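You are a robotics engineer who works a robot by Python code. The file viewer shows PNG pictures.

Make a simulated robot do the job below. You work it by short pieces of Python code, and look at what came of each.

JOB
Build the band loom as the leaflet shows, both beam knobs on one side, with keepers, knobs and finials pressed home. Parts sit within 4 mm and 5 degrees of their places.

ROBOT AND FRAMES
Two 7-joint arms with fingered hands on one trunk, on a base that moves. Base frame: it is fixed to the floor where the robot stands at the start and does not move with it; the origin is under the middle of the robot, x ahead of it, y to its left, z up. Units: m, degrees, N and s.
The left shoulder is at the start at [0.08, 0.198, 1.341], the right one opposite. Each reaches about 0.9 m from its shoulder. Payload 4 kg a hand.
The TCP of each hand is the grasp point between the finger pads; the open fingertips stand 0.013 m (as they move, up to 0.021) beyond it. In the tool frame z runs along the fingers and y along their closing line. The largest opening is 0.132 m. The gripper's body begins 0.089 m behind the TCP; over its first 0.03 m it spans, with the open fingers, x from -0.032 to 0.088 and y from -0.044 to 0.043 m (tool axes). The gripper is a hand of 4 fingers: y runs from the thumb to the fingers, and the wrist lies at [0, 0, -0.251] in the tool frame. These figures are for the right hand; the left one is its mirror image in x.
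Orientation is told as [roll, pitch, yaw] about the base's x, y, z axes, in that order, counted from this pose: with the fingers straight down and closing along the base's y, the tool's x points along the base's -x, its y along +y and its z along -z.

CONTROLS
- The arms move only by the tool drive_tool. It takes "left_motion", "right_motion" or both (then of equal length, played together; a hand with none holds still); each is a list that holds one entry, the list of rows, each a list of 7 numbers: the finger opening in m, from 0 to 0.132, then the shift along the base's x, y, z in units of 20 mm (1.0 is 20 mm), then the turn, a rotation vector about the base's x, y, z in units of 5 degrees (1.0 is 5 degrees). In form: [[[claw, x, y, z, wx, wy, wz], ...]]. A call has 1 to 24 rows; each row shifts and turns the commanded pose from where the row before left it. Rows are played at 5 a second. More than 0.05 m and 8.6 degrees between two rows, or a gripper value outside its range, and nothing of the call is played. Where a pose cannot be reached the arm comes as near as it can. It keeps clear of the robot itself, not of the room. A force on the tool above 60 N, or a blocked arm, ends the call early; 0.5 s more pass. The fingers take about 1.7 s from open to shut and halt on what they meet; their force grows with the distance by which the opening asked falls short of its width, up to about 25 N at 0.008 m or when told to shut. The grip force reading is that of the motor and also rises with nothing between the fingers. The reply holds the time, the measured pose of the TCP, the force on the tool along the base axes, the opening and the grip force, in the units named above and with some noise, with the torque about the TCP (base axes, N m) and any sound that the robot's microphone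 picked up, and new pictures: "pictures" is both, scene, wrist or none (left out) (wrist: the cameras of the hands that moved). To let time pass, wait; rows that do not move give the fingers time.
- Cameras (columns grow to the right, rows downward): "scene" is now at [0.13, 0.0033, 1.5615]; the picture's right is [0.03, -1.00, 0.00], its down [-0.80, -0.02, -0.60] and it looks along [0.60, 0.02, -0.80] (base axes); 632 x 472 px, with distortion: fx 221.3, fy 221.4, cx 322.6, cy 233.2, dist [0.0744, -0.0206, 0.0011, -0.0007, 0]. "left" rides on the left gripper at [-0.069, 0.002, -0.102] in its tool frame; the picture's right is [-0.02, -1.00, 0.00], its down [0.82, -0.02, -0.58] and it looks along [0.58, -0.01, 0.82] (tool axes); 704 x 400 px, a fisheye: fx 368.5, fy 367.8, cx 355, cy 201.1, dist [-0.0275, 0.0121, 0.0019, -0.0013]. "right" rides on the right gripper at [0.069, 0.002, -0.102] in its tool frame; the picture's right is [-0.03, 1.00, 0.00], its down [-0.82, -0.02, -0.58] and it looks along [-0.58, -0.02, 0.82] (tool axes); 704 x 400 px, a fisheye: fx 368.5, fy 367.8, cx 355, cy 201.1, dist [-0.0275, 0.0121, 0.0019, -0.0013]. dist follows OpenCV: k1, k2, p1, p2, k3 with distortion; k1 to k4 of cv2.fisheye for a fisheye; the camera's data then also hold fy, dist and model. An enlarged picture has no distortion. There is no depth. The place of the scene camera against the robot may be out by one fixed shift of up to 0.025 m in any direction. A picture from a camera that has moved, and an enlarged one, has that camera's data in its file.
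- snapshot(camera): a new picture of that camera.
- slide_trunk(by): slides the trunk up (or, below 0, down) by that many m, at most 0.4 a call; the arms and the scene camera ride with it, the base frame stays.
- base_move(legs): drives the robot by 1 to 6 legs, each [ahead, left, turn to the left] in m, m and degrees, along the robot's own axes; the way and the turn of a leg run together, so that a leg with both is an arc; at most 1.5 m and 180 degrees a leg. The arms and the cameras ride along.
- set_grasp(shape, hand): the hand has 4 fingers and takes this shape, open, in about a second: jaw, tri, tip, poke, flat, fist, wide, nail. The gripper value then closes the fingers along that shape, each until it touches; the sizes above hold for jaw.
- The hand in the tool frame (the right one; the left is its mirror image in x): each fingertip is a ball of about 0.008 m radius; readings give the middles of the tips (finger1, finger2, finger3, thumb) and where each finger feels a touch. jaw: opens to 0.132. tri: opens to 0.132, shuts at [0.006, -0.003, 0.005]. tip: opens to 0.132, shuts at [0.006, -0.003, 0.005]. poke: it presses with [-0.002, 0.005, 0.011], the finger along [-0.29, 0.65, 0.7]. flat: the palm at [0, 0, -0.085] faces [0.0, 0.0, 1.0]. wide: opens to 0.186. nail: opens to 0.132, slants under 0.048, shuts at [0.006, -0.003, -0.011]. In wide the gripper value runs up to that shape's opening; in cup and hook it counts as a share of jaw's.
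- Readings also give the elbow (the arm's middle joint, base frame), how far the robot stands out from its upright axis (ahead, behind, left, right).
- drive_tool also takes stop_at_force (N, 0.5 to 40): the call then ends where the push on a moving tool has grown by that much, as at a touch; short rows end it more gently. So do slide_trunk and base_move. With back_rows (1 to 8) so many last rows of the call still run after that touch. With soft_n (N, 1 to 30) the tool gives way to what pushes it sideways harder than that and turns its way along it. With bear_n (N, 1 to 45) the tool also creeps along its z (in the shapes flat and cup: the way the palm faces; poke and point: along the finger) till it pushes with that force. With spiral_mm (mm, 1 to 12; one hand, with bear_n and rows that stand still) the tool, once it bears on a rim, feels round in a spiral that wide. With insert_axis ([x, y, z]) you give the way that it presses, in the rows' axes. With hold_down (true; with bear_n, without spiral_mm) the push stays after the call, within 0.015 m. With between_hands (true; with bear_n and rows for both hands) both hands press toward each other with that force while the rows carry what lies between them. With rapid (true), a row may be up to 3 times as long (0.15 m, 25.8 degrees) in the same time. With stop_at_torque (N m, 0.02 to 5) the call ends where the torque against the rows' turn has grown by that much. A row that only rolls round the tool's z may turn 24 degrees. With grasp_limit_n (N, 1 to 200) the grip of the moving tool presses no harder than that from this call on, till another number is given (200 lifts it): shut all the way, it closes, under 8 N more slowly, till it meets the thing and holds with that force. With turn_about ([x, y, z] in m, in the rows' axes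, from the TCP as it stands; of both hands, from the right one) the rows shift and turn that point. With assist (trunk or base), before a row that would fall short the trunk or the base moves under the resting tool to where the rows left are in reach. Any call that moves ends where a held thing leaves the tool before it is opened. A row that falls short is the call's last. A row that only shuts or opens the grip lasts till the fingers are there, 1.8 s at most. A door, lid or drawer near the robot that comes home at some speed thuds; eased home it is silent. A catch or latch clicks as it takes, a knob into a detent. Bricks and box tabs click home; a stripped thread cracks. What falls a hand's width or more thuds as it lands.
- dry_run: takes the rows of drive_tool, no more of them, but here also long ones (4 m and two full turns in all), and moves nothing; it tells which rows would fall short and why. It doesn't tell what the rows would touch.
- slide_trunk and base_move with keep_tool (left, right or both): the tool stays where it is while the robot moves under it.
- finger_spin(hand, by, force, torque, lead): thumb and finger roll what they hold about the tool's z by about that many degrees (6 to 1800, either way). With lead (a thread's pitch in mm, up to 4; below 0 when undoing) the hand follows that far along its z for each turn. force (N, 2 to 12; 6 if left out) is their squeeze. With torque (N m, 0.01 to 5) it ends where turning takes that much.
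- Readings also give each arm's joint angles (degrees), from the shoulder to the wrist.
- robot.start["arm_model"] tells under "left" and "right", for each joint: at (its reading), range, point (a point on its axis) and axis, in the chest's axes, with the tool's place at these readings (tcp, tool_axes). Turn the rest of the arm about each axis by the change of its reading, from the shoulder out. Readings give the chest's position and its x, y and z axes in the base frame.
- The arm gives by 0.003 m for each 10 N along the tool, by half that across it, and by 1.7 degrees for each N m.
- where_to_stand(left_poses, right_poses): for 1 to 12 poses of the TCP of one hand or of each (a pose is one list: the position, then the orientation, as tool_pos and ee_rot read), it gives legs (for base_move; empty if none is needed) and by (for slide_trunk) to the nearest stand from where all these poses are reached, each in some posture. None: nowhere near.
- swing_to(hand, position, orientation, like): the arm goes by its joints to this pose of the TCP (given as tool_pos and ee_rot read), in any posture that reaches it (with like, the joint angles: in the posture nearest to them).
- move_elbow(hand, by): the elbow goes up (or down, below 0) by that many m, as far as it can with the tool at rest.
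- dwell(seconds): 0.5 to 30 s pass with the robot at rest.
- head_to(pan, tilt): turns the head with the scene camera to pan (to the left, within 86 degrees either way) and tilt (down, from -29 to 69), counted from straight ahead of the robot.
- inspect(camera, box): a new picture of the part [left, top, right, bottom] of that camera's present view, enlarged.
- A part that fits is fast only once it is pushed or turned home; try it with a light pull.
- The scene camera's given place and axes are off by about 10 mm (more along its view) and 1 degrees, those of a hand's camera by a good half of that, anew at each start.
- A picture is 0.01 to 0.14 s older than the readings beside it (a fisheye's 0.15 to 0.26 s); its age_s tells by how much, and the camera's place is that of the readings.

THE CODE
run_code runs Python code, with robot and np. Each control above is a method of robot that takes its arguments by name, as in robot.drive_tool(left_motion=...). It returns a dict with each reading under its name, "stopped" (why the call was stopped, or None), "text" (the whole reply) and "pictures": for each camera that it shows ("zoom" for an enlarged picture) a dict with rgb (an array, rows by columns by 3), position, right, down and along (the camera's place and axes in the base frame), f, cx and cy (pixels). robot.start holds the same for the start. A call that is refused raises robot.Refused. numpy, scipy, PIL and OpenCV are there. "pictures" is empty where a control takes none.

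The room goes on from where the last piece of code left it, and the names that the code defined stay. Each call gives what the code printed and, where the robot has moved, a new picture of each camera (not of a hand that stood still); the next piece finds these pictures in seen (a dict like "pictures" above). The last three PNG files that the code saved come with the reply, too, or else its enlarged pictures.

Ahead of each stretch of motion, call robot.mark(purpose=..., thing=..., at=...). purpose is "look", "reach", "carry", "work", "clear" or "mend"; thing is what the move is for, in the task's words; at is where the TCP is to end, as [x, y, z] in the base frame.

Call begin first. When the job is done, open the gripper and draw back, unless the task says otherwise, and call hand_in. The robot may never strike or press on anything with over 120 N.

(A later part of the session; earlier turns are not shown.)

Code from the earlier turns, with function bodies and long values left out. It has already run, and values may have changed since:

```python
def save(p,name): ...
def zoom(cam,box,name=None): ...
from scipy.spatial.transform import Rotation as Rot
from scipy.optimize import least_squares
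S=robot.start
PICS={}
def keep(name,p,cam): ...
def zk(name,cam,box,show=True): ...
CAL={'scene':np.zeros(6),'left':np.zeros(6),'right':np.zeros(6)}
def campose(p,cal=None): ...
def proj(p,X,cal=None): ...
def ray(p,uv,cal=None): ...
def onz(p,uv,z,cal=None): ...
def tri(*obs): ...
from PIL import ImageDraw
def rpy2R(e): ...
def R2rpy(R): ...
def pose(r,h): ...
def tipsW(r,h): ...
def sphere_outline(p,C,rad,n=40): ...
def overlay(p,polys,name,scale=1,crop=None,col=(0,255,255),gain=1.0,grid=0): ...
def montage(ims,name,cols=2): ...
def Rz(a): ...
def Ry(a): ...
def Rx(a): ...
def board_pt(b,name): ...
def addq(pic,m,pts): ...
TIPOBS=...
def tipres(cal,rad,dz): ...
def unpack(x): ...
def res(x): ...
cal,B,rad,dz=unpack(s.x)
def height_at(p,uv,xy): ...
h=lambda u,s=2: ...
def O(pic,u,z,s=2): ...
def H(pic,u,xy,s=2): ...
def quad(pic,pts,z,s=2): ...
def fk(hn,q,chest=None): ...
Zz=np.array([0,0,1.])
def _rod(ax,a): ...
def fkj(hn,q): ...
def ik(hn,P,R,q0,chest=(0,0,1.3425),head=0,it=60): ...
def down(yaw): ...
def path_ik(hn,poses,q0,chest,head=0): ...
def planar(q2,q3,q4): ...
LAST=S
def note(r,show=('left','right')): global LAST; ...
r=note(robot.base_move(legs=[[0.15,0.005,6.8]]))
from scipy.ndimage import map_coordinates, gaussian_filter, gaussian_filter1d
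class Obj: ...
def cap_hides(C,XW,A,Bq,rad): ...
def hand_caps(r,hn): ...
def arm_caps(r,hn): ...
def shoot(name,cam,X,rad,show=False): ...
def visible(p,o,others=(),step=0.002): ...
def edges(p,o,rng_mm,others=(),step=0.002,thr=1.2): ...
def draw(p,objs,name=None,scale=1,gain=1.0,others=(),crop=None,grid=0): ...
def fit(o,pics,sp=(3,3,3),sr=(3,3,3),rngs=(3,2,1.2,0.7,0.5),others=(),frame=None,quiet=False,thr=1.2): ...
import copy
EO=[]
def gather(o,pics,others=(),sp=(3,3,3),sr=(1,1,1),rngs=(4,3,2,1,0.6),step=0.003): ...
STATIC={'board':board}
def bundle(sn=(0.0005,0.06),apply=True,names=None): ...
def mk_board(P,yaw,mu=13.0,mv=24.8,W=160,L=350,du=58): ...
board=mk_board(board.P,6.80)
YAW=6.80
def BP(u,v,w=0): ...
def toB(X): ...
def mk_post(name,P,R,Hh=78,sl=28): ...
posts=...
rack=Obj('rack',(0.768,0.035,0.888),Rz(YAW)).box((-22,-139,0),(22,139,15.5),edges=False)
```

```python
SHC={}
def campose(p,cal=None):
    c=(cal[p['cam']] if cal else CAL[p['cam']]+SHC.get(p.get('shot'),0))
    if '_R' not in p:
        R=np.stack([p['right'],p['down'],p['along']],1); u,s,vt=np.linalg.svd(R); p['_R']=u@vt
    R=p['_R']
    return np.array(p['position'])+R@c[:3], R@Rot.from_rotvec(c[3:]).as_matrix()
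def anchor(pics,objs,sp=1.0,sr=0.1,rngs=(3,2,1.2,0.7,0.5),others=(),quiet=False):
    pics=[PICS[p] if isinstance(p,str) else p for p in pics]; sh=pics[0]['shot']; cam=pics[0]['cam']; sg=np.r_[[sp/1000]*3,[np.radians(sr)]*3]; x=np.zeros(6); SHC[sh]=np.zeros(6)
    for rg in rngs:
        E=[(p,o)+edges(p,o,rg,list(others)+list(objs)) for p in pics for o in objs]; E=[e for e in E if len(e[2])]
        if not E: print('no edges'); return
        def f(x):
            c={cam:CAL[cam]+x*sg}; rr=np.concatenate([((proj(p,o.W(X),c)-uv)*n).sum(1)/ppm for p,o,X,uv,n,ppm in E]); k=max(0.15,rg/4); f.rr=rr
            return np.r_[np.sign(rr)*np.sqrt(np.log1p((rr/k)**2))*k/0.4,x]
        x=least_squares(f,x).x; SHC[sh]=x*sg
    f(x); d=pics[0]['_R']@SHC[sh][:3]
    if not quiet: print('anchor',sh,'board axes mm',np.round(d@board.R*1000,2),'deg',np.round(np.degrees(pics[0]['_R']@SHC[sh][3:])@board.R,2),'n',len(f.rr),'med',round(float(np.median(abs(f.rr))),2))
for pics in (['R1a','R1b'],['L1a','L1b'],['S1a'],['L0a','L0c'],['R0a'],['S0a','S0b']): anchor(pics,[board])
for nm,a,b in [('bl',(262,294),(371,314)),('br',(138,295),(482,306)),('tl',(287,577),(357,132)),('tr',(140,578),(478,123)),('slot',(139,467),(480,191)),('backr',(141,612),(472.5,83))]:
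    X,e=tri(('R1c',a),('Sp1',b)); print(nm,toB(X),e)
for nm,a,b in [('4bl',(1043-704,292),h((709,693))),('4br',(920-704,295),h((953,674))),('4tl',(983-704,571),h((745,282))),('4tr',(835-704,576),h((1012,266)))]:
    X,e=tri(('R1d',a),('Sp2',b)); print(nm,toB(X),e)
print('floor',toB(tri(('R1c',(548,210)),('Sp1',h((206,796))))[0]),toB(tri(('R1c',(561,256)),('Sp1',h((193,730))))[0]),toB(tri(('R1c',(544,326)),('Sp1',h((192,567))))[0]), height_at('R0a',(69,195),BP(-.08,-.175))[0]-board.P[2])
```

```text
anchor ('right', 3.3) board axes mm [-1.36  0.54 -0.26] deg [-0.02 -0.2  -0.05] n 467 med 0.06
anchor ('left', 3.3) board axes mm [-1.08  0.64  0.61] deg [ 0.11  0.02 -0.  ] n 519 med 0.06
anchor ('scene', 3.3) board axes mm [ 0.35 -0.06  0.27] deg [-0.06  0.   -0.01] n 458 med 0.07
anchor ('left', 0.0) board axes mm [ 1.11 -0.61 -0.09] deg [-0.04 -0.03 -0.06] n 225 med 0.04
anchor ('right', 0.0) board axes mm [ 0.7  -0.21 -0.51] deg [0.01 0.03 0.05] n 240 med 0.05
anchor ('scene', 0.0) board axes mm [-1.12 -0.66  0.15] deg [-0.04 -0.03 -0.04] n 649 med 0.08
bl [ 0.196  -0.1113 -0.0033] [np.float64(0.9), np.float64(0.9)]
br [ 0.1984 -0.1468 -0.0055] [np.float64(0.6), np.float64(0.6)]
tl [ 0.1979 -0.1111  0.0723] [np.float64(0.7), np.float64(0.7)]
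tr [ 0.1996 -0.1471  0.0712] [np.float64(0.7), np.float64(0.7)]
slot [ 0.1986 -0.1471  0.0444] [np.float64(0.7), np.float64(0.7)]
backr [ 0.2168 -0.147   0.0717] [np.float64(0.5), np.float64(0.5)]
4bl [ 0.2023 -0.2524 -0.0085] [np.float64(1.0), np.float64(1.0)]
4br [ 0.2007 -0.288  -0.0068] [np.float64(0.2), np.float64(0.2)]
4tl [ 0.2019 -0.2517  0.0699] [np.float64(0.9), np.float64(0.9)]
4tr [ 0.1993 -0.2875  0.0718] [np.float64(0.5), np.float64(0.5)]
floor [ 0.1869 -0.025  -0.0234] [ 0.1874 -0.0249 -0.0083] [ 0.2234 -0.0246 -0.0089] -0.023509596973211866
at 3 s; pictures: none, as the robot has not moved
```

```python
MT={'right':np.array([0.069,0.002,-0.102]),'left':np.array([-0.069,0.002,-0.102])}
MRS={'left':[],'right':[]}
def add_mount(r,hn,p):
    P,R=pose(r,hn); Rc=np.stack([p['right'],p['down'],p['along']],1); MRS[hn].append((R.T@(p['position']-P),R.T@Rc))
for hn in MT: add_mount(S,hn,S['pictures'][hn]); add_mount(LAST,hn,seen[hn])
def MR(hn): return Rot.from_matrix(np.array([m[1] for m in MRS[hn]])).mean().as_matrix()
def tcp_of(p):
    """TCP pose implied by a hand camera's (anchored) pose"""
    if isinstance(p,str): p=PICS[p]
    hn=p['cam']; C,Rc=campose(p); c=CAL[hn]; Rn=Rc@Rot.from_rotvec(c[3:]).as_matrix().T; Cn=C-Rn@c[:3]; R=Rn@MR(hn).T
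    return Cn-R@MT[hn],R
def tipres(cal,rad,dz):
    out=[]
    for pic,(x,y),top,side in TIPOBS:
        p=PICS[pic]; hn=p['cam']; campose(p); R=p['_R']@MR(hn).T; P=p['position']-R@MT[hn]; uv=proj(p,sphere_outline(p,P+R@np.array([x,y,0.005+dz]),rad,200),cal)
        out+=[(uv[:,1].min()-top)/5,((uv[:,0].max() if pic[-1]=='A' else uv[:,0].min())-side)/5]
    for pic,h_,(x,y),u in [('S0t','left',(-.018,-.074),(402,273)),('S0t','left',(.018,-.074),(372,382)),('S0u','right',(-.018,.074),(188,156)),('S0u','right',(.018,.074),(184,278))]:
        P,R=pose(S,h_); out+=list((proj(PICS[pic],P+R@np.array([x,y,0.005+dz]),cal)[0]-u)/7)
    return out
x=bundle((0.0009,0.08))
for pics in (['R1a','R1b'],['L1a','L1b'],['S1a'],['L0a','L0c'],['R0a'],['S0a','S0b']): anchor(pics,[board])
def FB(z,y):
    z=np.array(z,float); z/=np.linalg.norm(z); y=np.array(y,float); y-=z*(y@z); y/=np.linalg.norm(y); return board.R@np.stack([np.cross(y,z),y,z],1)
def rv(Ra,Rb): return Rot.from_matrix(Rb@Ra.T).as_rotvec()
def dense(start,wps,blend):
    Ps=[np.array(start[0])]+[np.array(w[0]) for w in wps]; Rs=[start[1]]+[w[1] for w in wps]
    P=[];Rr=[]
    def lerp(a,b,t): return (a[0]+(b[0]-a[0])*t, Rot.from_rotvec(rv(a[1],b[1])*t).as_matrix()@a[1])
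    K=list(zip(Ps,Rs)); cur=K[0]; out=[cur]
    for i in range(1,len(K)):
        if i<len(K)-1:
            La=np.linalg.norm(K[i][0]-K[i-1][0])+1e-9; Lb=np.linalg.norm(K[i+1][0]-K[i][0])+1e-9; bl=blend[i-1] if np.ndim(blend) else blend
            a=lerp(K[i],K[i-1],min(0.5,bl/La)); b=lerp(K[i],K[i+1],min(0.5,bl/Lb))
            out+=[lerp(cur,a,t) for t in np.linspace(0,1,25)[1:]]; out+=[lerp(lerp(a,K[i],t),lerp(K[i],b,t),t) for t in np.linspace(0,1,16)[1:]]; cur=b
        else: out+=[lerp(cur,K[i],t) for t in np.linspace(0,1,25)[1:]]
    return out,lerp
def plan(start,wps,n=None,vmax=0.042,wmax=7.8,blend=0.04,ramp=3,nmin=2):
    out,lerp=dense(start,wps,blend)
    d=np.r_[0,np.cumsum([max(np.linalg.norm(b[0]-a[0])/vmax,np.degrees(np.linalg.norm(rv(a[1],b[1])))/wmax)+1e-9 for a,b in zip(out,out[1:])])]
    def prof(n): k=np.arange(n)+.5; return np.minimum(1,np.minimum(k,n-k)/ramp)
    m=nmin
    while prof(m).sum()<d[-1]: m+=1
    n=max(m,n or 0); w=prof(n); s=np.cumsum(w)/w.sum()*d[-1]; res=[]
    for t in s:
        i=min(np.searchsorted(d,t,side='right')-1,len(out)-2); res.append(lerp(out[i],out[i+1],min(1,(t-d[i])/(d[i+1]-d[i]))))
    return res
def rows_of(start,poses,claw):
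    rows=[]; a=start
    for i,b in enumerate(poses):
        c=claw[min(i,len(claw)-1)] if np.ndim(claw) else claw
        rows.append([float(c)]+[float(v) for v in (b[0]-a[0])/0.02]+[float(v) for v in np.degrees(rv(a[1],b[1]))/5]); a=b
    return rows
CMD={}; CLAW={'left':0.132,'right':0.132}
for hn,k in(('left','L1a'),('right','R1a')):
    CMD[hn]=tcp_of(k); print(hn,CMD[hn][0],R2rpy(CMD[hn][1]),pose(LAST,hn)[0])
def go(dry=False,show=None,pad=0,**kw):
    """kw: left/right = dict(wps=[(P,R)..],claw=..., plus plan options); the rest goes to drive_tool"""
    spec={hn:dict(kw.pop(hn)) for hn in('left','right') if hn in kw}; poses={}; cl={}
    for hn,s in spec.items():
        cl[hn]=s.pop('claw',CLAW[hn]); lag=s.pop('lag',0)
        poses[hn]=[CMD[hn]]*lag+(s['poses'] if 'poses' in s else plan(CMD[hn],**s))
    n=max(len(p) for p in poses.values())+pad
    rows={hn:rows_of(CMD[hn],p+[p[-1]]*(n-len(p)),cl[hn]) for hn,p in poses.items()}
    if dry:
        for hn in poses:
            Rc=np.array(LAST['chest axes']).T; o=path_ik(hn,poses[hn],LAST[hn+'_joint angles'],np.array(LAST['chest position']),np.degrees(np.arctan2(Rc[1,0],Rc[0,0])))
            print(hn,'rows',n,'worst',round(1000*max(a[2] for a in o),1),'end q',np.round(o[-1][0]))
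        if n>24:
            k=int(np.ceil(n/24)); rows={hn:rows_of(CMD[hn],(p+[p[-1]]*(n-len(p)))[::-1][::k][::-1],CLAW[hn]) for hn,p in poses.items()}
        print(robot.dry_run(**{hn+'_motion':[v] for hn,v in rows.items()})['text']); return
    nc=int(np.ceil(n/24)); cuts=[round(n*i/nc) for i in range(nc+1)]
    for a,b in zip(cuts,cuts[1:]):
        r=robot.drive_tool(**{hn+'_motion':[v[a:b]] for hn,v in rows.items()},**kw)
        for hn in rows:
            p=poses[hn]; CLAW[hn]=rows[hn][b-1][0]
            CMD[hn]=pose(r,hn) if (r['stopped'] or 'bear_n' in kw or 'soft_n' in kw) else p[min(b-1,len(p)-1)]
        if r['stopped']: break
    note(r,show or tuple(rows))
    for hn in rows:
        P,R=pose(r,hn); T_=poses[hn][-1]; print(f"  {hn} in board mm {np.round(toB(P)*1000,1)} minus aim mm {np.round((P-T_[0])@board.R*1000,1)} deg {np.round(np.degrees(rv(T_[1],R))@board.R,2)}")
    return r
for o,v in zip(posts,(-0.059,-0.129,-0.199,-0.269)): o.P=BP(0.208,v,-0.006); o.R=board.R.copy()
rack=Obj('rack',BP(0.206,-0.164,-0.024),board.R).box((-18,-139,0),(18,139,15.5),edges=False)
s30,c30=np.sin(np.radians(30)),np.cos(np.radians(30))
RP=FB((0,s30,-c30),(-1,0,0))
def post_grasp(o,up=0): return (o.W([0,0,0.050])-RP[:,2]*0.005+Zz*up, RP)
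print(toB(post_grasp(posts[3],0.055)[0]))
go(dry=True,right=dict(wps=[post_grasp(posts[3],0.055)],claw=0.045),left=dict(wps=[(BP(0,0.33,0.135),CMD['left'][1])]))
```

```text
cost 89.6 scale [-0.0003  0.0017] tip [ 0.0009 -0.0002]
scene [-13.81   3.48 -21.69] [0.81 0.59 0.28] sd [1.85 2.02 1.85] [0.15 0.15 0.1 ]
left [1.49 2.78 0.41] [ 0.22 -0.24  0.56] sd [0.39 0.87 1.16] [0.17 0.1  0.1 ]
right [ 2.09 -2.45  5.22] [0.08 0.04 0.14] sd [0.39 0.8  1.15] [0.09 0.11 0.1 ]
board [0.5435 0.174  0.9117] -0.01 sd [0.57 0.52 1.48]
   ('left', 0.0) [ 0.37 -0.94 -0.63] [ 0.03 -0.01  0.06]
   ('left', 3.3) [-0.91  0.9   0.65] [-0.02 -0.01 -0.03]
   ('right', 0.0) [-0.33  0.48  0.79] [ 0.05  0.   -0.03]
   ('right', 3.3) [-0.13 -0.37 -0.85] [-0.06 -0.01  0.02]
   ('scene', 0.0) [ 0.08  0.31 -0.32] [-0.    0.01  0.01]
   ('scene', 3.3) [-0.17 -0.31  0.41] [ 0.01 -0.   -0.01]
[('R1a', 'board', 190, 0.09), ('R1b', 'board', 117, 0.03), ('L1a', 'board', 171, 0.11), ('L1b', 'board', 175, 0.05), ('S1a', 'board', 305, 0.08), ('L0a', 'board', 73, 0.05), ('L0c', 'board', 77, 0.05), ('R0a', 'board', 157, 0.06), ('S0a', 'board', 255, 0.08), ('S0b', 'board', 182, 0.1)]
anchor ('right', 3.3) board axes mm [-1.26  0.32 -0.04] deg [-0.03 -0.19 -0.04] n 467 med 0.06
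anchor ('left', 3.3) board axes mm [-1.11  0.51  0.25] deg [0.09 0.01 0.01] n 519 med 0.06
anchor ('scene', 3.3) board axes mm [0.53 0.27 0.18] deg [-0.03 -0.    0.  ] n 458 med 0.07
anchor ('left', 0.0) board axes mm [ 0.98 -0.75 -0.35] deg [-0.04 -0.03 -0.06] n 225 med 0.04
anchor ('right', 0.0) board axes mm [ 0.87 -0.31 -0.46] deg [-0.01  0.05  0.05] n 232 med 0.05
anchor ('scene', 0.0) board axes mm [-0.9  -0.24 -0.02] deg [-0.01 -0.03 -0.02] n 658 med 0.08
left [0.5229 0.4014 1.047 ] [0.0648 0.2219 6.5711] [0.523  0.4012 1.0444]
right [0.4648 0.0193 1.0471] [-0.0765  0.1208  6.5659] [0.4685 0.0201 1.0474]
[ 0.208  -0.2715  0.1033]
left rows 16 worst 0.1 end q [  37.  -18.   85.   47.   63. -152.  117.]
right rows 16 worst 0.1 end q [  9.  25.  41.  34. 163. 131. -50.]
every row is in reach
left fingertips at the last pose, as now bent (base frame): [[0.512, 0.576, 1.042], [0.477, 0.572, 1.042], [0.494, 0.425, 1.042], [0.529, 0.429, 1.042]]
right fingertips at the last pose, as now bent (base frame): [[0.71, -0.094, 1.002], [0.706, -0.063, 1.02], [0.853, -0.045, 1.02], [0.857, -0.076, 1.001]]
at 3 s; pictures: scene
```

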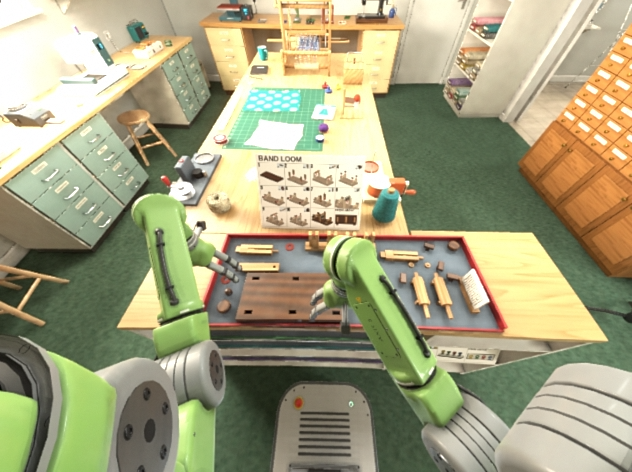

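```python
def chest_now():
    Rc=np.array(LAST['chest axes']).T; return np.array(LAST['chest position']),np.degrees(np.arctan2(Rc[1,0],Rc[0,0]))
def check(hn,poses,q0=None,chest=None,head=None,names=None):
    c,hd=chest_now(); o=path_ik(hn,poses,LAST[hn+'_joint angles'] if q0 is None else q0,c if chest is None else np.array(chest),hd if head is None else head)
    for i,a in enumerate(o): print('  ',names[i] if names else i,np.round(a[0]),'err',round(a[1]*1000,1),'worst',round(a[2]*1000,1),'elbow',np.round(a[3][3],2))
    return o
for lean in (30,22,15):
    print(lean); s_,c_=np.sin(np.radians(lean)),np.cos(np.radians(lean)); R_=FB((0,s_,-c_),(-1,0,0)); seq=[]
    for o,(u,v) in zip(posts[::-1],[(.058,.14),(-.058,.14),(.058,-.14),(-.058,-.14)]):
        seq+=[(o.W([0,0,0.055]),R_),(o.W([0,0,0.11]),R_),(BP(u,v,0.11),R_),(BP(u,v,0.055),R_)]
    check('right',seq)
```

```text
30
   0 [  9.  43.  -8.  66. 163. 131. -50.] err 0.2 worst 0.2 elbow [ 0.49 -0.18  1.16]
   1 [  9.  43.  -4.  71. 154. 145. -55.] err 0.0 worst 0.0 elbow [ 0.5  -0.18  1.16]
   2 [-40.  40. -12.  89. 163. 118.   7.] err 0.4 worst 0.4 elbow [ 0.4  -0.02  1.14]
   3 [-42.  34.  -6.  82. 163. 110.  10.] err 18.2 worst 18.2 elbow [ 0.39 -0.02  1.13]
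   4 [  1.  43. -12.  72. 163. 129. -41.] err 8.6 worst 16.8 elbow [ 0.48 -0.15  1.15]
   5 [  1.  44. -10.  76. 158. 140. -44.] err 0.0 worst 0.0 elbow [ 0.49 -0.15  1.16]
   6 [-50.  24.  -6. 107. 155. 125.  14.] err 0.0 worst 0.0 elbow [ 0.34 -0.05  1.09]
   7 [-50.  22.  -9. 103. 162. 112.  18.] err 0.0 worst 0.0 elbow [ 0.32 -0.06  1.09]
   8 [ -7.  39.  -4.  69. 163. 125. -31.] err 19.0 worst 19.0 elbow [ 0.48 -0.12  1.15]
   9 [ -6.  45. -11.  76. 162. 132. -33.] err 0.0 worst 8.2 elbow [ 0.49 -0.12  1.16]
   10 [ -7.  11.   9. 106. 141. 163. -48.] err 0.1 worst 0.1 elbow [ 0.37 -0.14  1.09]
   11 [ -7.  12.  -1. 106. 156. 143. -36.] err 0.0 worst 0.1 elbow [ 0.35 -0.15  1.08]
   12 [-15.  41.  -4.  68. 163. 120. -21.] err 29.7 worst 29.7 elbow [ 0.47 -0.08  1.16]
   13 [-14.  48. -12.  74. 163. 127. -23.] err 9.6 worst 19.7 elbow [ 0.49 -0.08  1.17]
   14 [ -9. -19.  31. 116. 141. 163. -45.] err 0.0 worst 0.2 elbow [ 0.26 -0.17  1.08]
   15 [ -9. -14.  13. 120. 155. 144. -34.] err 0.0 worst 0.0 elbow [ 0.24 -0.17  1.07]
22
   0 [  5.  23.  44.  26. 163. 117. -43.] err 0.1 worst 0.1 elbow [ 0.49 -0.17  1.21]
   1 [  5.  22.  52.  26. 158. 127. -46.] err 0.0 worst 0.0 elbow [ 0.49 -0.17  1.23]
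   2 [-43.  19.  48.  38. 161. 110.   9.] err 0.0 worst 0.0 elbow [ 0.4  -0.    1.21]
   3 [-43.  22.  31.  48. 163. 105.  11.] err 0.2 worst 0.2 elbow [ 0.4  -0.01  1.17]
   4 [ -2.  25.  34.  39. 162. 119. -36.] err 0.0 worst 0.0 elbow [ 0.48 -0.14  1.19]
   5 [ -2.  24.  41.  40. 156. 129. -39.] err 0.0 worst 0.0 elbow [ 0.48 -0.14  1.21]
   6 [-53.   3.  47.  67. 151. 122.  14.] err 0.0 worst 0.0 elbow [ 0.33 -0.04  1.15]
   7 [-53.   3.  41.  66. 157. 112.  19.] err 0.0 worst 0.0 elbow [ 0.33 -0.05  1.13]
   8 [ -9.  29.  27.  43. 163. 116. -27.] err 0.2 worst 0.2 elbow [ 0.48 -0.11  1.18]
   9 [ -9.  28.  33.  45. 157. 127. -30.] err 0.0 worst 0.0 elbow [ 0.48 -0.11  1.2 ]
   10 [-11. -12.  58.  72. 144. 146. -38.] err 0.0 worst 0.0 elbow [ 0.36 -0.14  1.14]
   11 [-11. -11.  48.  74. 152. 134. -32.] err 0.0 worst 0.0 elbow [ 0.35 -0.14  1.12]
   12 [-16.  45.  -4.  60. 163. 115. -19.] err 0.2 worst 0.2 elbow [ 0.49 -0.07  1.17]
   13 [-16.  45.  -0.  65. 156. 127. -23.] err 0.0 worst 0.0 elbow [ 0.49 -0.07  1.18]
   14 [-16. -27.  48. 106. 131. 163. -45.] err 0.1 worst 0.1 elbow [ 0.27 -0.17  1.1 ]
   15 [-16. -19.  27. 113. 143. 147. -34.] err 0.0 worst 0.1 elbow [ 0.25 -0.17  1.08]
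15
   0 [  2.  22.  48.  25. 156. 116. -40.] err 0.1 worst 0.1 elbow [ 0.48 -0.16  1.22]
   1 [  2.  21.  56.  24. 151. 126. -44.] err 0.0 worst 0.0 elbow [ 0.48 -0.16  1.24]
   2 [-45.  25.  46.  32. 153. 114.   9.] err 0.0 worst 0.0 elbow [0.4  0.02 1.23]
   3 [-45.  26.  39.  32. 158. 105.  12.] err 0.0 worst 0.0 elbow [0.4  0.01 1.21]
   4 [ -5.  23.  46.  27. 157. 114. -32.] err 0.0 worst 0.0 elbow [ 0.48 -0.13  1.21]
   5 [ -5.  22.  53.  26. 152. 124. -36.] err 0.0 worst 0.0 elbow [ 0.48 -0.13  1.23]
   6 [-55.   2.  62.  47. 147. 122.  15.] err 0.0 worst 0.0 elbow [ 0.33 -0.02  1.19]
   7 [-55.   2.  55.  47. 152. 112.  19.] err 0.0 worst 0.0 elbow [ 0.33 -0.03  1.17]
   8 [-12.  27.  41.  26. 159. 111. -23.] err 0.1 worst 0.1 elbow [ 0.48 -0.09  1.22]
   9 [-12.  26.  49.  26. 154. 120. -26.] err 0.0 worst 0.0 elbow [ 0.48 -0.09  1.24]
   10 [-15. -21.  82.  49. 145. 134. -30.] err 0.0 worst 0.0 elbow [ 0.35 -0.13  1.19]
   11 [-15. -20.  73.  51. 151. 125. -25.] err 0.0 worst 0.0 elbow [ 0.34 -0.14  1.17]
   12 [-19.  34.  35.  22. 161. 104. -14.] err 0.2 worst 0.2 elbow [ 0.49 -0.06  1.23]
   13 [-19.  33.  43.  22. 157. 114. -17.] err 0.0 worst 0.0 elbow [ 0.49 -0.06  1.25]
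   14 [-21. -55.  94.  72. 146. 132. -23.] err 0.0 worst 0.1 elbow [ 0.25 -0.18  1.19]
   15 [-21. -52.  84.  72. 152. 122. -18.] err 0.0 worst 0.0 elbow [ 0.24 -0.18  1.17]
at 3 s; pictures: none, as the robot has not moved
```

```python
s20,c20=np.sin(np.radians(20)),np.cos(np.radians(20)); RP=FB((0,s20,-c20),(-1,0,0))
t=post_grasp(posts[3],0.055)
for wps in ([t,(BP(.058,.14,.11),RP),(BP(.058,.14,.053),RP)],[t,post_grasp(posts[0],0.055),post_grasp(posts[0])]): go(dry=True,right=dict(wps=wps))
robot.mark(purpose='reach',thing='first post',at=list(map(float,t[0])))
r=go(right=dict(wps=[t],claw=0.045),left=dict(wps=[(BP(0,0.33,0.135),CMD['left'][1])],n=8))
```

```text
right rows 26 worst 0.1 end q [-43.  21.  41.  36. 163. 102.  12.]
every row is in reach
right fingertips at the last pose, as now bent (base frame): [[0.513, 0.295, 0.954], [0.509, 0.328, 0.966], [0.656, 0.346, 0.966], [0.66, 0.312, 0.954]]
right rows 21 worst 0.1 end q [-17.  36.  19.  42. 163. 111. -18.]
every row is in reach
right fingertips at the last pose, as now bent (base frame): [[0.686, 0.113, 0.949], [0.682, 0.146, 0.962], [0.829, 0.164, 0.962], [0.833, 0.13, 0.949]]
t=7.3 stopped=None
 left: P=[0.5039, 0.5022, 1.0458] rot=[0.0, 0.0, 6.5] F=[0.3, 0.0, 0.0] T=[0.02, -0.03, -0.02] w=0.1317 g=0.0 q=[36.9, -18.7, 86.1, 46.8, 63.0, -151.4, 116.1]
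 right: P=[0.7825, -0.0717, 1.0164] rot=[0.2, -20.1, 96.9] F=[-0.8, -0.6, -0.7] T=[-0.03, -0.03, 0.01] w=0.0457 g=0.1 q=[5.0, 22.1, 53.9, 24.2, 155.5, 126.7, -46.4]
  left joints allow a turn about the tool's z of: [300.0, -60.0]
  right joints allow a turn about the tool's z of: [220.0, -130.0]
  left in board mm [ -0.5 330.6 134.1] minus aim mm [-0.5  0.6 -0.9] deg [-0.07 -0.22 -0.07]
  right in board mm [ 208.3 -272.3  104.7] minus aim mm [ 0.3 -1.5  1. ] deg [0.1  0.19 0.18]
at 7 s; pictures: scene, right, left
```

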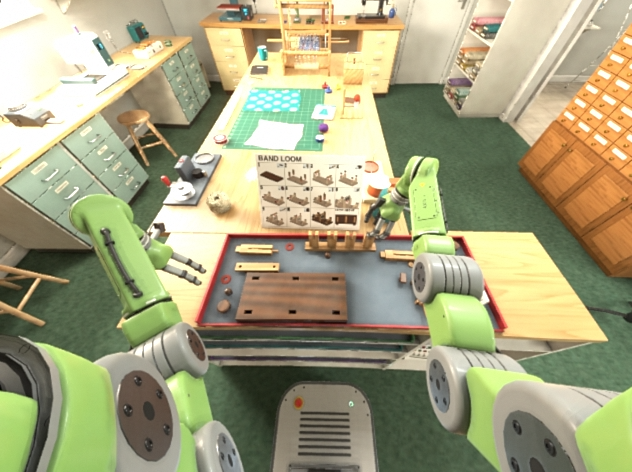

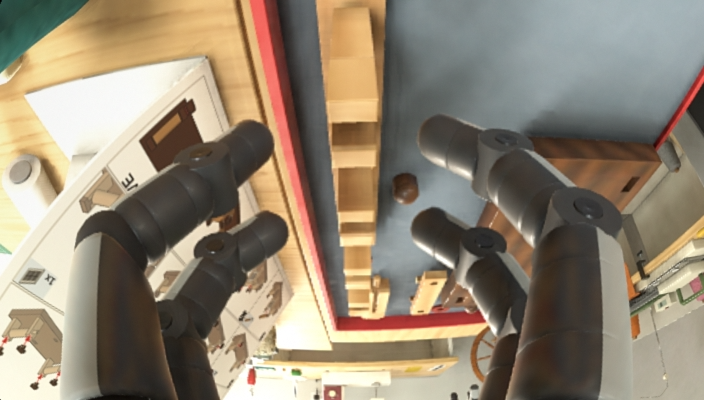

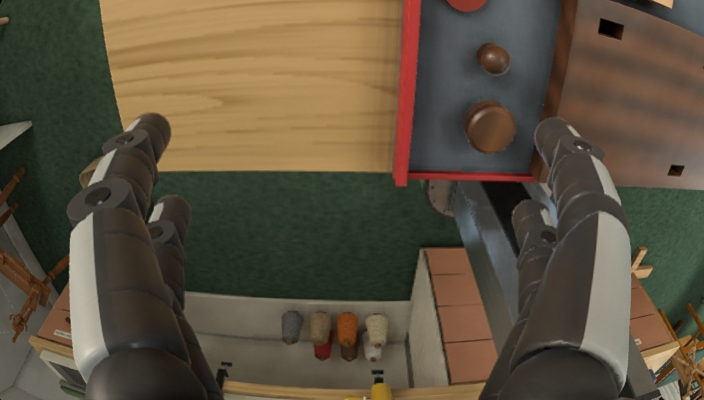

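```python
for hn in MT: add_mount(LAST,hn,seen[hn])
print(LAST['right_fingertips'], [np.round(m[0]*1000,1) for m in MRS['right']],[np.round(m[0]*1000,1) for m in MRS['left']])
shoot('S2a','scene',BP(0,0.08),0.11); shoot('S2b','scene',BP(0,-0.08),0.11); anchor(['S2a','S2b'],[board])
shoot('S2c','scene',BP(.208,-0.23,.03),0.07); shoot('S2d','scene',BP(.208,-0.09,.03),0.07); shoot('S2e','scene',BP(.208,-0.28,.14),0.09)
shoot('R2a','right',posts[3].W([0,0,0.045]),0.05); shoot('R2b','right',BP(-0.05,-0.14),0.05)
shoot('L2a','left',BP(0,0.14),0.085)
for o,pp in zip(posts,(['S2d','R1c'],['S2d','R1c'],['S2c','R1d'],['S2c','R1d'])): fit(o,pp,(3,3,.7),(.3,.3,1),others=[rack]+posts,rngs=(2,1.2,.7,.5)); print(toB(o.P))
montage([draw('R2a',posts,others=[rack]),draw('R2b',[board])],'a.png'); montage([draw(k,posts,others=[rack]) for k in('S2d','S2c')],'b.png'); overlay('S2e',[sphere_outline(PICS['S2e'],c,0.008) for c in tipsW(LAST,'right')],'c.png',scale=1.5)
```

```text
[[0.0186, 0.0302, 0.0052], [-0.0179, 0.0299, 0.0053], [-0.0178, -0.0293, 0.0048], [0.0181, -0.0299, 0.005]] [array([  69.1,    3.5, -102.3]), array([  71.7,    1.4, -101.7]), array([  69.2,    2.2, -101.6])] [array([ -69.4,    3.5, -103.3]), array([ -70.1,    1.5, -104.3]), array([ -67.7,    0.7, -102.7])]
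anchor ('scene', 7.3) board axes mm [-0.61  1.39 -1.13] deg [-0.08 -0.13 -0.02] n 933 med 0.09
post1: P=[0.7565 0.1401 0.9059] moved mm [-0.51  0.14  0.19] deg [-0.14 -0.11 -0.16] sd [0.16 0.08 0.13] [0.07 0.12 0.21] n=426 med=0.11
[ 0.2075 -0.0589 -0.0058]
post2: P=[0.7649 0.0704 0.9059] moved mm [-0.39 -0.07  0.21] deg [-0.21 -0.09 -0.27] sd [0.17 0.08 0.14] [0.08 0.12 0.21] n=432 med=0.15
[ 0.2076 -0.1291 -0.0058]
post3: P=[0.7734 0.0009 0.9058] moved mm [-0.15 -0.09  0.04] deg [-0.14 -0.08  0.19] sd [0.17 0.07 0.14] [0.07 0.12 0.2 ] n=421 med=0.09
[ 0.2079 -0.1991 -0.006 ]
post4: P=[ 0.7818 -0.0689  0.9057] moved mm [-0.05 -0.35  0.02] deg [-0.08  0.    0.17] sd [0.21 0.1  0.19] [0.1  0.2  0.25] n=355 med=0.13
[ 0.208  -0.2693 -0.006 ]
at 7 s; pictures: a.png, b.png, c.png
```

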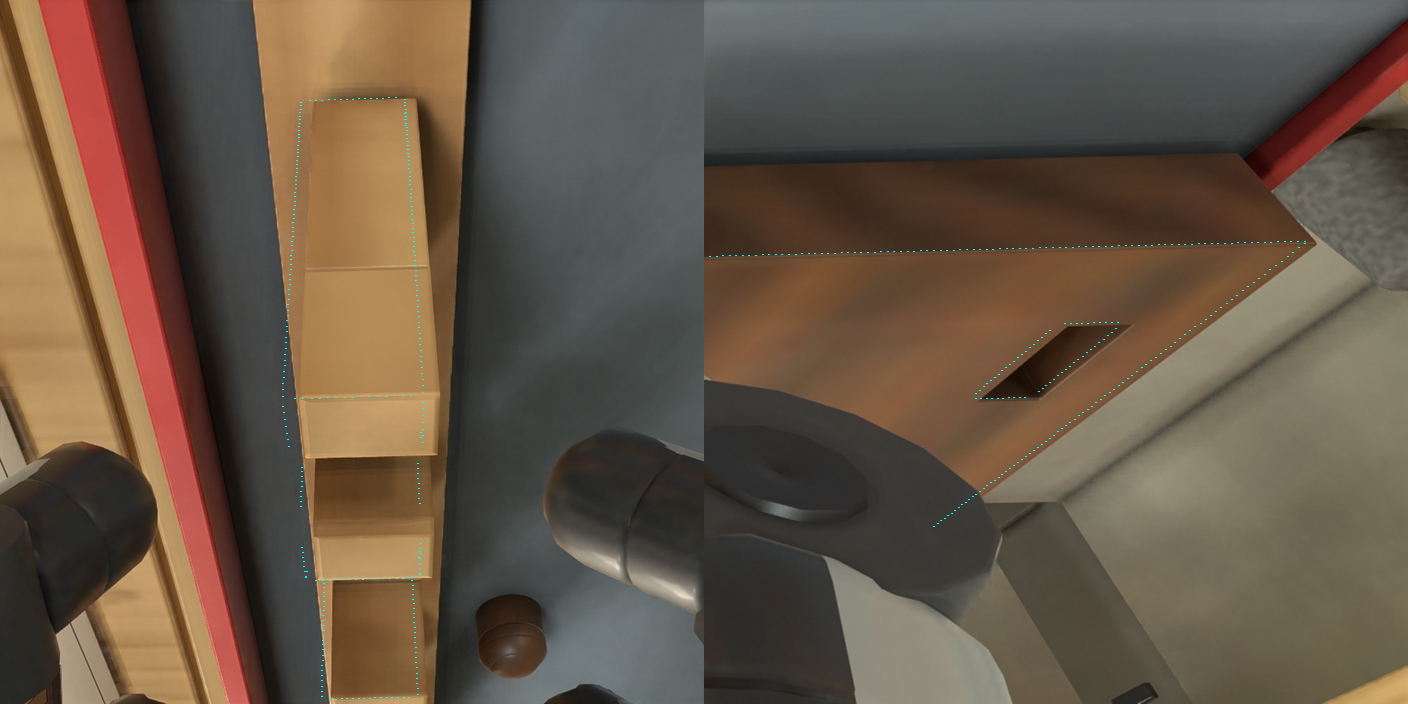

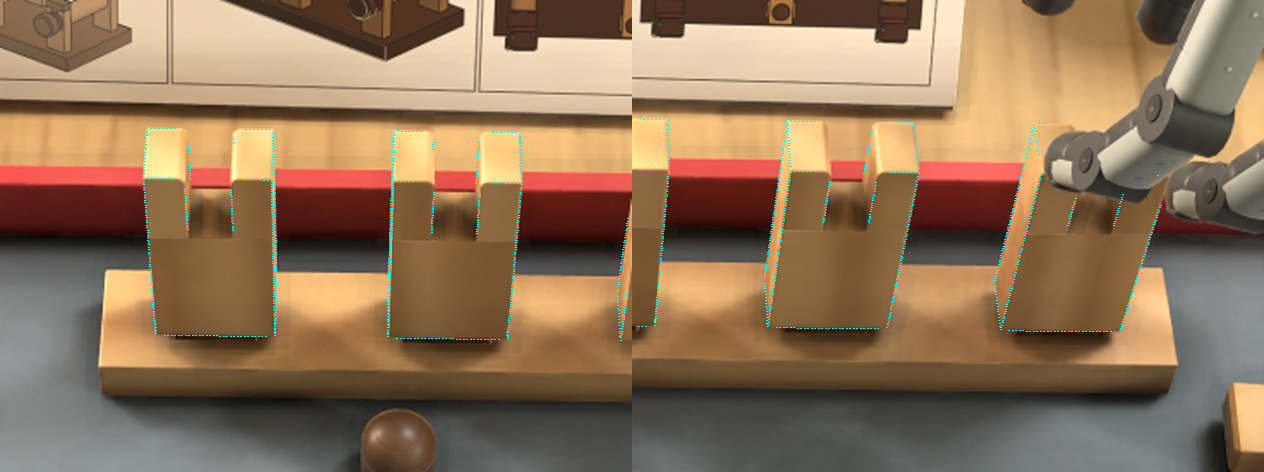

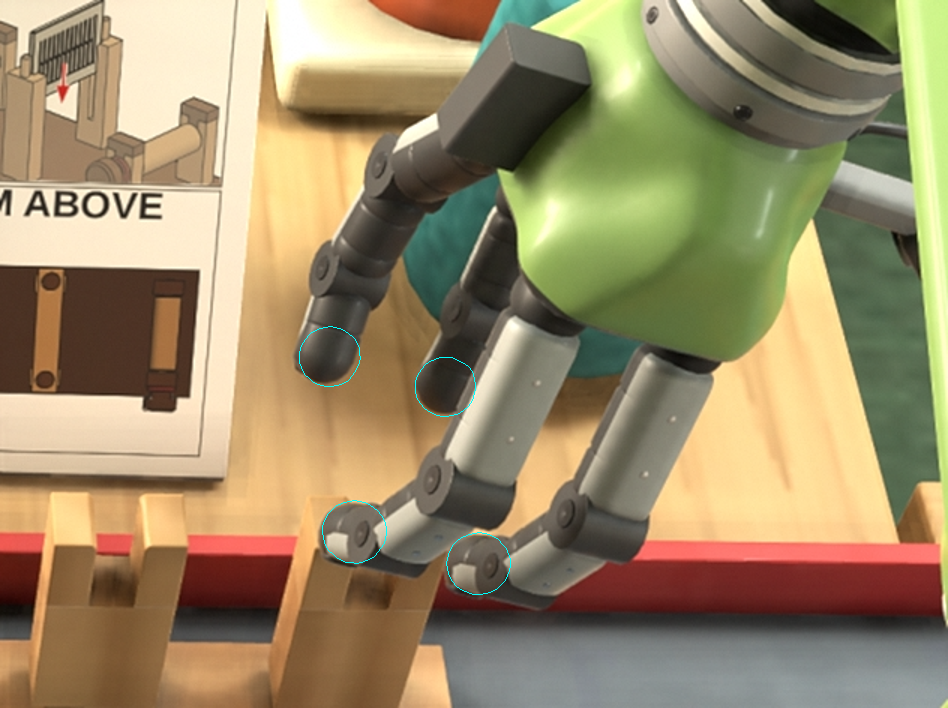

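```python
allo=[rack,board]+posts
gather(board,['S2a','S2b']); gather(board,['L2a']); gather(board,['R2b'])
for o,pp in zip(posts,(['S2d','R1c','Sp1'],['S2d','R1c','Sp1'],['S2c','R1d','Sp2'],['S2c','R1d','Sp2','R2a'])):
    STATIC[o.name]=o
    for k in pp: gather(o,[k],others=allo,sp=(2,2,2),sr=(.2,.2,.2),rngs=(3,2,1,.6))
x=bundle((0.0009,0.1))
```

```text
board: P=[0.5435 0.1739 0.9117] moved mm [ 0.01 -0.08 -0.03] deg [0.12 0.05 0.05] sd [0.07 0.05 0.17] [0.06 0.05 0.02] n=933 med=0.08
board: P=[0.5408 0.1728 0.9118] moved mm [-2.79 -0.94  0.04] deg [-0.14 -0.11  0.03] sd [0.05 0.25 0.2 ] [0.08 0.09 0.03] n=295 med=0.04
board: P=[0.5416 0.1736 0.912 ] moved mm [-1.94 -0.2   0.23] deg [-0.03 -0.1  -0.14] sd [1.48 1.05 1.03] [0.19 0.23 0.26] n=136 med=0.02
post1: P=[0.7561 0.1397 0.9066] moved mm [-0.44 -0.36  0.7 ] deg [-0.2  -0.03 -0.17] sd [0.81 0.1  1.17] [0.09 0.13 0.16] n=213 med=0.12
post1: P=[0.7567 0.1403 0.9058] moved mm [ 0.27  0.14 -0.17] deg [0.03 0.02 0.01] sd [0.52 0.12 0.3 ] [0.09 0.17 0.16] n=213 med=0.07
post1: P=[0.7562 0.1393 0.9064] moved mm [-0.36 -0.73  0.52] deg [-0.05 -0.06 -0.16] sd [0.99 0.11 1.01] [0.09 0.15 0.17] n=214 med=0.14
post2: P=[0.7645 0.0703 0.9066] moved mm [-0.41 -0.1   0.66] deg [-0.08 -0.02  0.1 ] sd [0.89 0.12 1.28] [0.11 0.14 0.17] n=214 med=0.21
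post2: P=[0.7643 0.0704 0.9063] moved mm [-0.62  0.05  0.34] deg [ 0.05 -0.1  -0.08] sd [0.55 0.09 0.32] [0.09 0.17 0.17] n=216 med=0.09
post2: P=[0.7652 0.0697 0.9059] moved mm [ 0.18 -0.7  -0.09] deg [-0.06 -0.06  0.02] sd [1.06 0.09 1.08] [0.09 0.15 0.17] n=223 med=0.20
post3: P=[0.7734 0.0007 0.9059] moved mm [-0.08 -0.15  0.15] deg [-0.07 -0.01  0.04] sd [0.85 0.17 1.24] [0.09 0.14 0.16] n=207 med=0.09
post3: P=[0.7734 0.001  0.9058] moved mm [-0.04  0.07  0.02] deg [ 0.   -0.    0.01] sd [0.5  0.09 0.3 ] [0.08 0.17 0.16] n=212 med=0.04
post3: P=[0.7736 0.0002 0.9056] moved mm [ 0.07 -0.75 -0.13] deg [-0.01 -0.04  0.02] sd [0.99 0.14 1.01] [0.08 0.15 0.16] n=212 med=0.07
post4: P=[ 0.7818 -0.069   0.9059] moved mm [-0.05 -0.15  0.12] deg [ 0.01  0.04 -0.1 ] sd [0.89 0.3  1.29] [0.11 0.18 0.17] n=159 med=0.11
post4: P=[ 0.7817 -0.0687  0.9058] moved mm [-0.1   0.17  0.08] deg [-0.07 -0.03 -0.08] sd [0.56 0.2  0.34] [0.09 0.17 0.16] n=197 med=0.08
post4: P=[ 0.7816 -0.0695  0.906 ] moved mm [-0.27 -0.58  0.29] deg [-0.1  -0.01 -0.07] sd [0.95 0.23 0.97] [0.09 0.15 0.16] n=211 med=0.09
post4: P=[ 0.7797 -0.0689  0.9058] moved mm [-2.12  0.19  0.02] deg [ 0.08  0.01 -0.09] sd [0.1  0.21 0.33] [0.15 0.1  0.16] n=137 med=0.04
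cost 341.8 scale [-0.0021  0.0003] tip [ 0.0008 -0.0002]
scene [-12.75   3.04 -21.03] [0.75 0.5  0.27] sd [0.99 1.27 1.3 ] [0.09 0.08 0.08]
left [1.46 2.68 0.37] [ 0.19 -0.21  0.54] sd [0.35 0.79 1.08] [0.13 0.09 0.08]
right [ 2.09 -2.36  5.12] [0.08 0.03 0.12] sd [0.35 0.73 1.04] [0.07 0.09 0.08]
board [0.5427 0.1738 0.9121] 0.02 sd [0.43 0.42 1.27]
post1 [0.7556 0.1398 0.9059] -0.32 sd [0.49 0.55 1.29]
post2 [0.764  0.0702 0.9059] -0.09 sd [0.53 0.56 1.29]
post3 [0.7725 0.0008 0.9057] 0.1 sd [0.56 0.58 1.29]
post4 [ 0.7808 -0.0688  0.9058] -0.23 sd [0.58 0.59 1.27]
   ('left', 0.0) [ 0.72 -0.33 -0.29] [ 0.01 -0.01  0.08]
   ('left', 3.3) [-0.52  1.51  1.28] [-0.05 -0.02 -0.03]
   ('left', 7.3) [-0.47 -1.14 -0.96] [ 0.04  0.   -0.02]
   ('right', 0.0) [-0.31  0.35  0.64] [ 0.06  0.01 -0.04]
   ('right', 3.3) [ 0.01 -0.82 -1.17] [-0.05 -0.01  0.03]
   ('right', 7.3) [-0.88  0.02  0.11] [-0.01 -0.03 -0.  ]
   ('scene', 0.0) [ 0.05  0.2  -0.6 ] [-0.01  0.03 -0.  ]
   ('scene', 3.3) [-0.15 -0.16  0.37] [-0.    0.01 -0.  ]
   ('scene', 7.3) [0.12 0.02 0.33] [ 0.02 -0.01  0.  ]
[('R1a', 'board', 190, 0.07), ('R1b', 'board', 117, 0.04), ('L1a', 'board', 171, 0.11), ('L1b', 'board', 175, 0.07), ('S1a', 'board', 305, 0.08), ('L0a', 'board', 73, 0.05), ('L0c', 'board', 77, 0.05), ('R0a', 'board', 157, 0.06), ('S0a', 'board', 255, 0.1), ('S0b', 'board', 182, 0.11), ('S2a', 'board', 309, 0.1), ('S2b', 'board', 312, 0.1), ('L2a', 'board', 197, 0.04), ('R2b', 'board', 90, 0.03), ('S2d', 'post1', 134, 0.11), ('R1c', 'post1', 135, 0.1), ('Sp1', 'post1', 135, 0.1), ('S2d', 'post2', 133, 0.25), ('R1c', 'post2', 138, 0.13), ('Sp1', 'post2', 140, 0.21), ('S2c', 'post3', 132, 0.09), ('R1d', 'post3', 134, 0.05), ('Sp2', 'post3', 133, 0.1), ('S2c', 'post4', 104, 0.09), ('R1d', 'post4', 126, 0.08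), ('Sp2', 'post4', 132, 0.09), ('R2a', 'post4', 85, 0.05)]
at 7 s; pictures: none, as the robot has not moved
```

```python
def sync(pic):
    p=PICS[pic] if isinstance(pic,str) else pic; hn=p['cam']; P,R=tcp_of(p)
    print(' sync',hn,'true-cmd mm',np.round((P-CMD[hn][0])@board.R*1000,2),'deg',np.round(np.degrees(rv(CMD[hn][1],R))@board.R,2)); CMD[hn]=(P,R)
anchor(['R2a','R2b'],[board,posts[3]],others=allo); sync('R2a')
def to_and_grip(hn,wps,w_open,w_shut=0.0,**kw):
    ps=plan(CMD[hn],wps,**kw); return dict(poses=ps+[ps[-1]]*2,claw=[w_open]*len(ps)+[w_shut]*2)
t=post_grasp(posts[3])
robot.mark(purpose='reach',thing='first post',at=list(map(float,t[0])))
r=go(right=to_and_grip('right',[t],0.045,vmax=0.02)); print(r['text'])
```

```text
anchor ('right', 7.3) board axes mm [ 0.91  0.04 -0.04] deg [ 0.01 -0.01 -0.03] n 271 med 0.04
 sync right true-cmd mm [ 1.11 -1.66  0.31] deg [0.01 0.22 0.11]
t=10.7 stopped=None
 right: P=[0.7792, -0.0696, 0.9609] rot=[-0.2, -20.0, 97.1] F=[-0.2, -0.3, 0.5] T=[0.01, -0.02, 0.0] w=0.0167 g=24.5 q=[4.8, 21.2, 46.8, 26.5, 160.4, 117.8, -43.1]
  left_mean force: [0.22, -0.02, 0.3]
  right_mean force: [0.22, -0.07, 0.18]
  right_touch: [[0.0182, 0.0077, 0.0046], [-0.0183, 0.0086, 0.0035], [-0.0187, -0.0088, 0.005], [0.0189, -0.01, 0.0047]]
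  right joints allow a turn about the tool's z of: [220.0, -130.0]
  right in board mm [ 205.9 -269.8   48.8] minus aim mm [-1.6  1.   0.4] deg [ 0.   -0.19  0.24]
time_s: 10.7
left_tool_pos: [0.5041, 0.5023, 1.0458]
left_ee_rot: [0.0, 0.1, 6.5]
left_force: [-0.3, 0.1, -0.5]
left_mean force: [0.22, -0.02, 0.3]
left_ft_torque: [-0.01, 0.02, -0.03]
left_gripper_width: 0.1317
left_grip_force: 0.2
left_shape: jaw
left_fingertips: [[-0.0183, 0.0742, 0.0046], [0.018, 0.0735, 0.0058], [0.0174, -0.0735, 0.0052], [-0.019, -0.0743, 0.005]]
left_joint angles: [36.9, -18.7, 86.1, 46.8, 63.0, -151.4, 116.1]
left_elbow: [0.2848, 0.2984, 1.2075]
right_tool_pos: [0.7792, -0.0696, 0.9609]
right_ee_rot: [-0.2, -20.0, 97.1]
right_force: [-0.2, -0.3, 0.5]
right_mean force: [0.22, -0.07, 0.18]
right_ft_torque: [0.01, -0.02, 0.0]
right_gripper_width: 0.0167
right_grip_force: 24.5
right_shape: jaw
right_fingertips: [[0.0181, 0.0132, 0.0044], [-0.0184, 0.0124, 0.0033], [-0.0177, -0.0142, 0.005], [0.0177, -0.0152, 0.0043]]
right_touch: [[0.0182, 0.0077, 0.0046], [-0.0183, 0.0086, 0.0035], [-0.0187, -0.0088, 0.005], [0.0189, -0.01, 0.0047]]
right_joint angles: [4.8, 21.2, 46.8, 26.5, 160.4, 117.8, -43.1]
right_elbow: [0.4802, -0.165, 1.2115]
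right joints allow a turn about the tool's z of: [220.0, -130.0]
trunk travel left (down, up): [-0.807, 0.033]
robot x, y, heading: [0.1483, 0.0126, 6.5]
stands out: [0.679, 0.275, 0.527, 0.297]
chest position: [0.1509, 0.0139, 1.3962]
chest axes: [[0.9933, 0.1153, -0.0026], [-0.1153, 0.9933, -0.0005], [0.0025, 0.0008, 1.0]]
head pan, tilt: [1.5, 53.0]
at 11 s; pictures: scene, right
```

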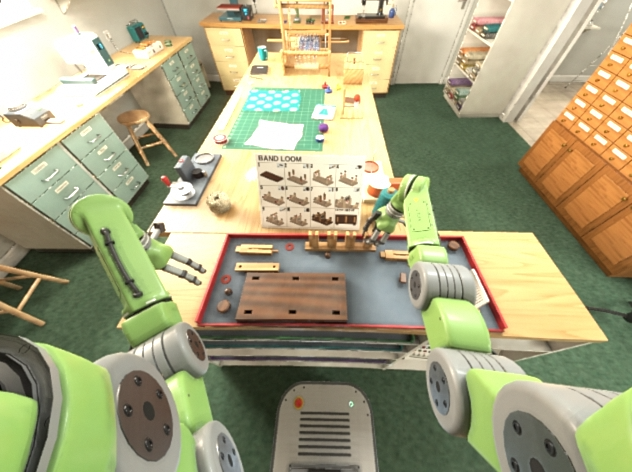

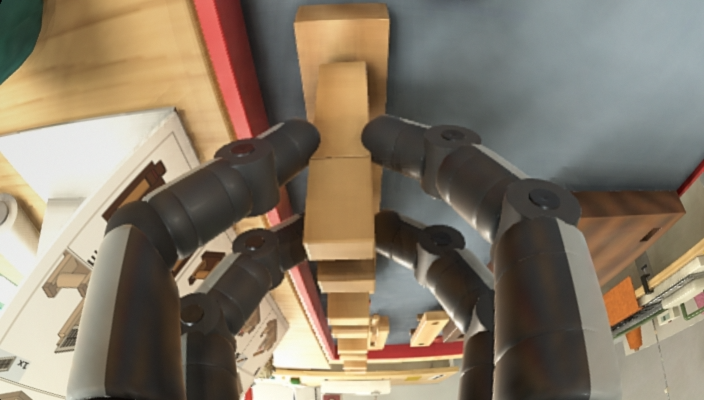

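```python
HELD={}
def attach(hn,o):
    P,R=CMD[hn]; HELD[hn]=(o,R.T@(o.P-P),R.T@o.R); print(' in hand mm',np.round(HELD[hn][1]*1000,2))
def tcp_for(hn,Po,Ro):
    _,p,r_=HELD[hn]; R=Ro@r_.T; return (np.array(Po)-R@p,R)
def upd(hn):
    o,p,r_=HELD[hn]; P,R=CMD[hn]; o.P=P+R@p; o.R=R@r_
def up(T_,d): return (T_[0]+Zz*d,T_[1])
def shift(T_,u=0,v=0,w=0): return (T_[0]+board.R@np.array([u,v,w]),T_[1])
add_mount(LAST,'right',seen['right'])
o=posts[3]; STATIC.pop(o.name); attach('right',o)
t=tcp_for('right',BP(-.058,-.14,0.017+0.008),board.R)
robot.mark(purpose='carry',thing='first post',at=list(map(float,t[0]-Zz*0.025)))
r=go(right=dict(wps=[up(CMD['right'],0.06),up(t,0.02),t],blend=[0.03,0.02],vmax=0.035))
upd('right')
def look_insert(hn,o,tgt,rad=0.055,name='I',scene=True):
    shoot(name+'h',hn,tgt,rad)
    if scene: shoot(name+'s','scene',tgt,0.075)
look_insert('right',o,BP(-.058,-.14,0.035))
montage([draw('Ih',[o,board]),draw('Is',[o,board])],'a.png')
```

```text
in hand mm [17.16  0.   51.96]
t=13.9 stopped=None
 right: P=[0.5026, 0.0267, 0.9917] rot=[-0.2, -20.0, 97.1] F=[-0.1, -0.6, -0.8] T=[0.04, -0.01, 0.01] w=0.0167 g=25.3 q=[-17.0, -49.0, 77.7, 81.2, 153.1, 129.1, -24.4]
  right_touch: [[0.0183, 0.0083, 0.0045], [-0.0179, 0.0089, 0.0038], [-0.0185, -0.0086, 0.0055], [0.0193, -0.0103, 0.0042]]
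  right joints allow a turn about the tool's z of: [210.0, -150.0]
  right in board mm [ -57.3 -141.3   79.6] minus aim mm [ 0.7  0.4 -0.1] deg [-0.07 -0.19  0.16]
at 14 s; pictures: scene, right, a.png
```

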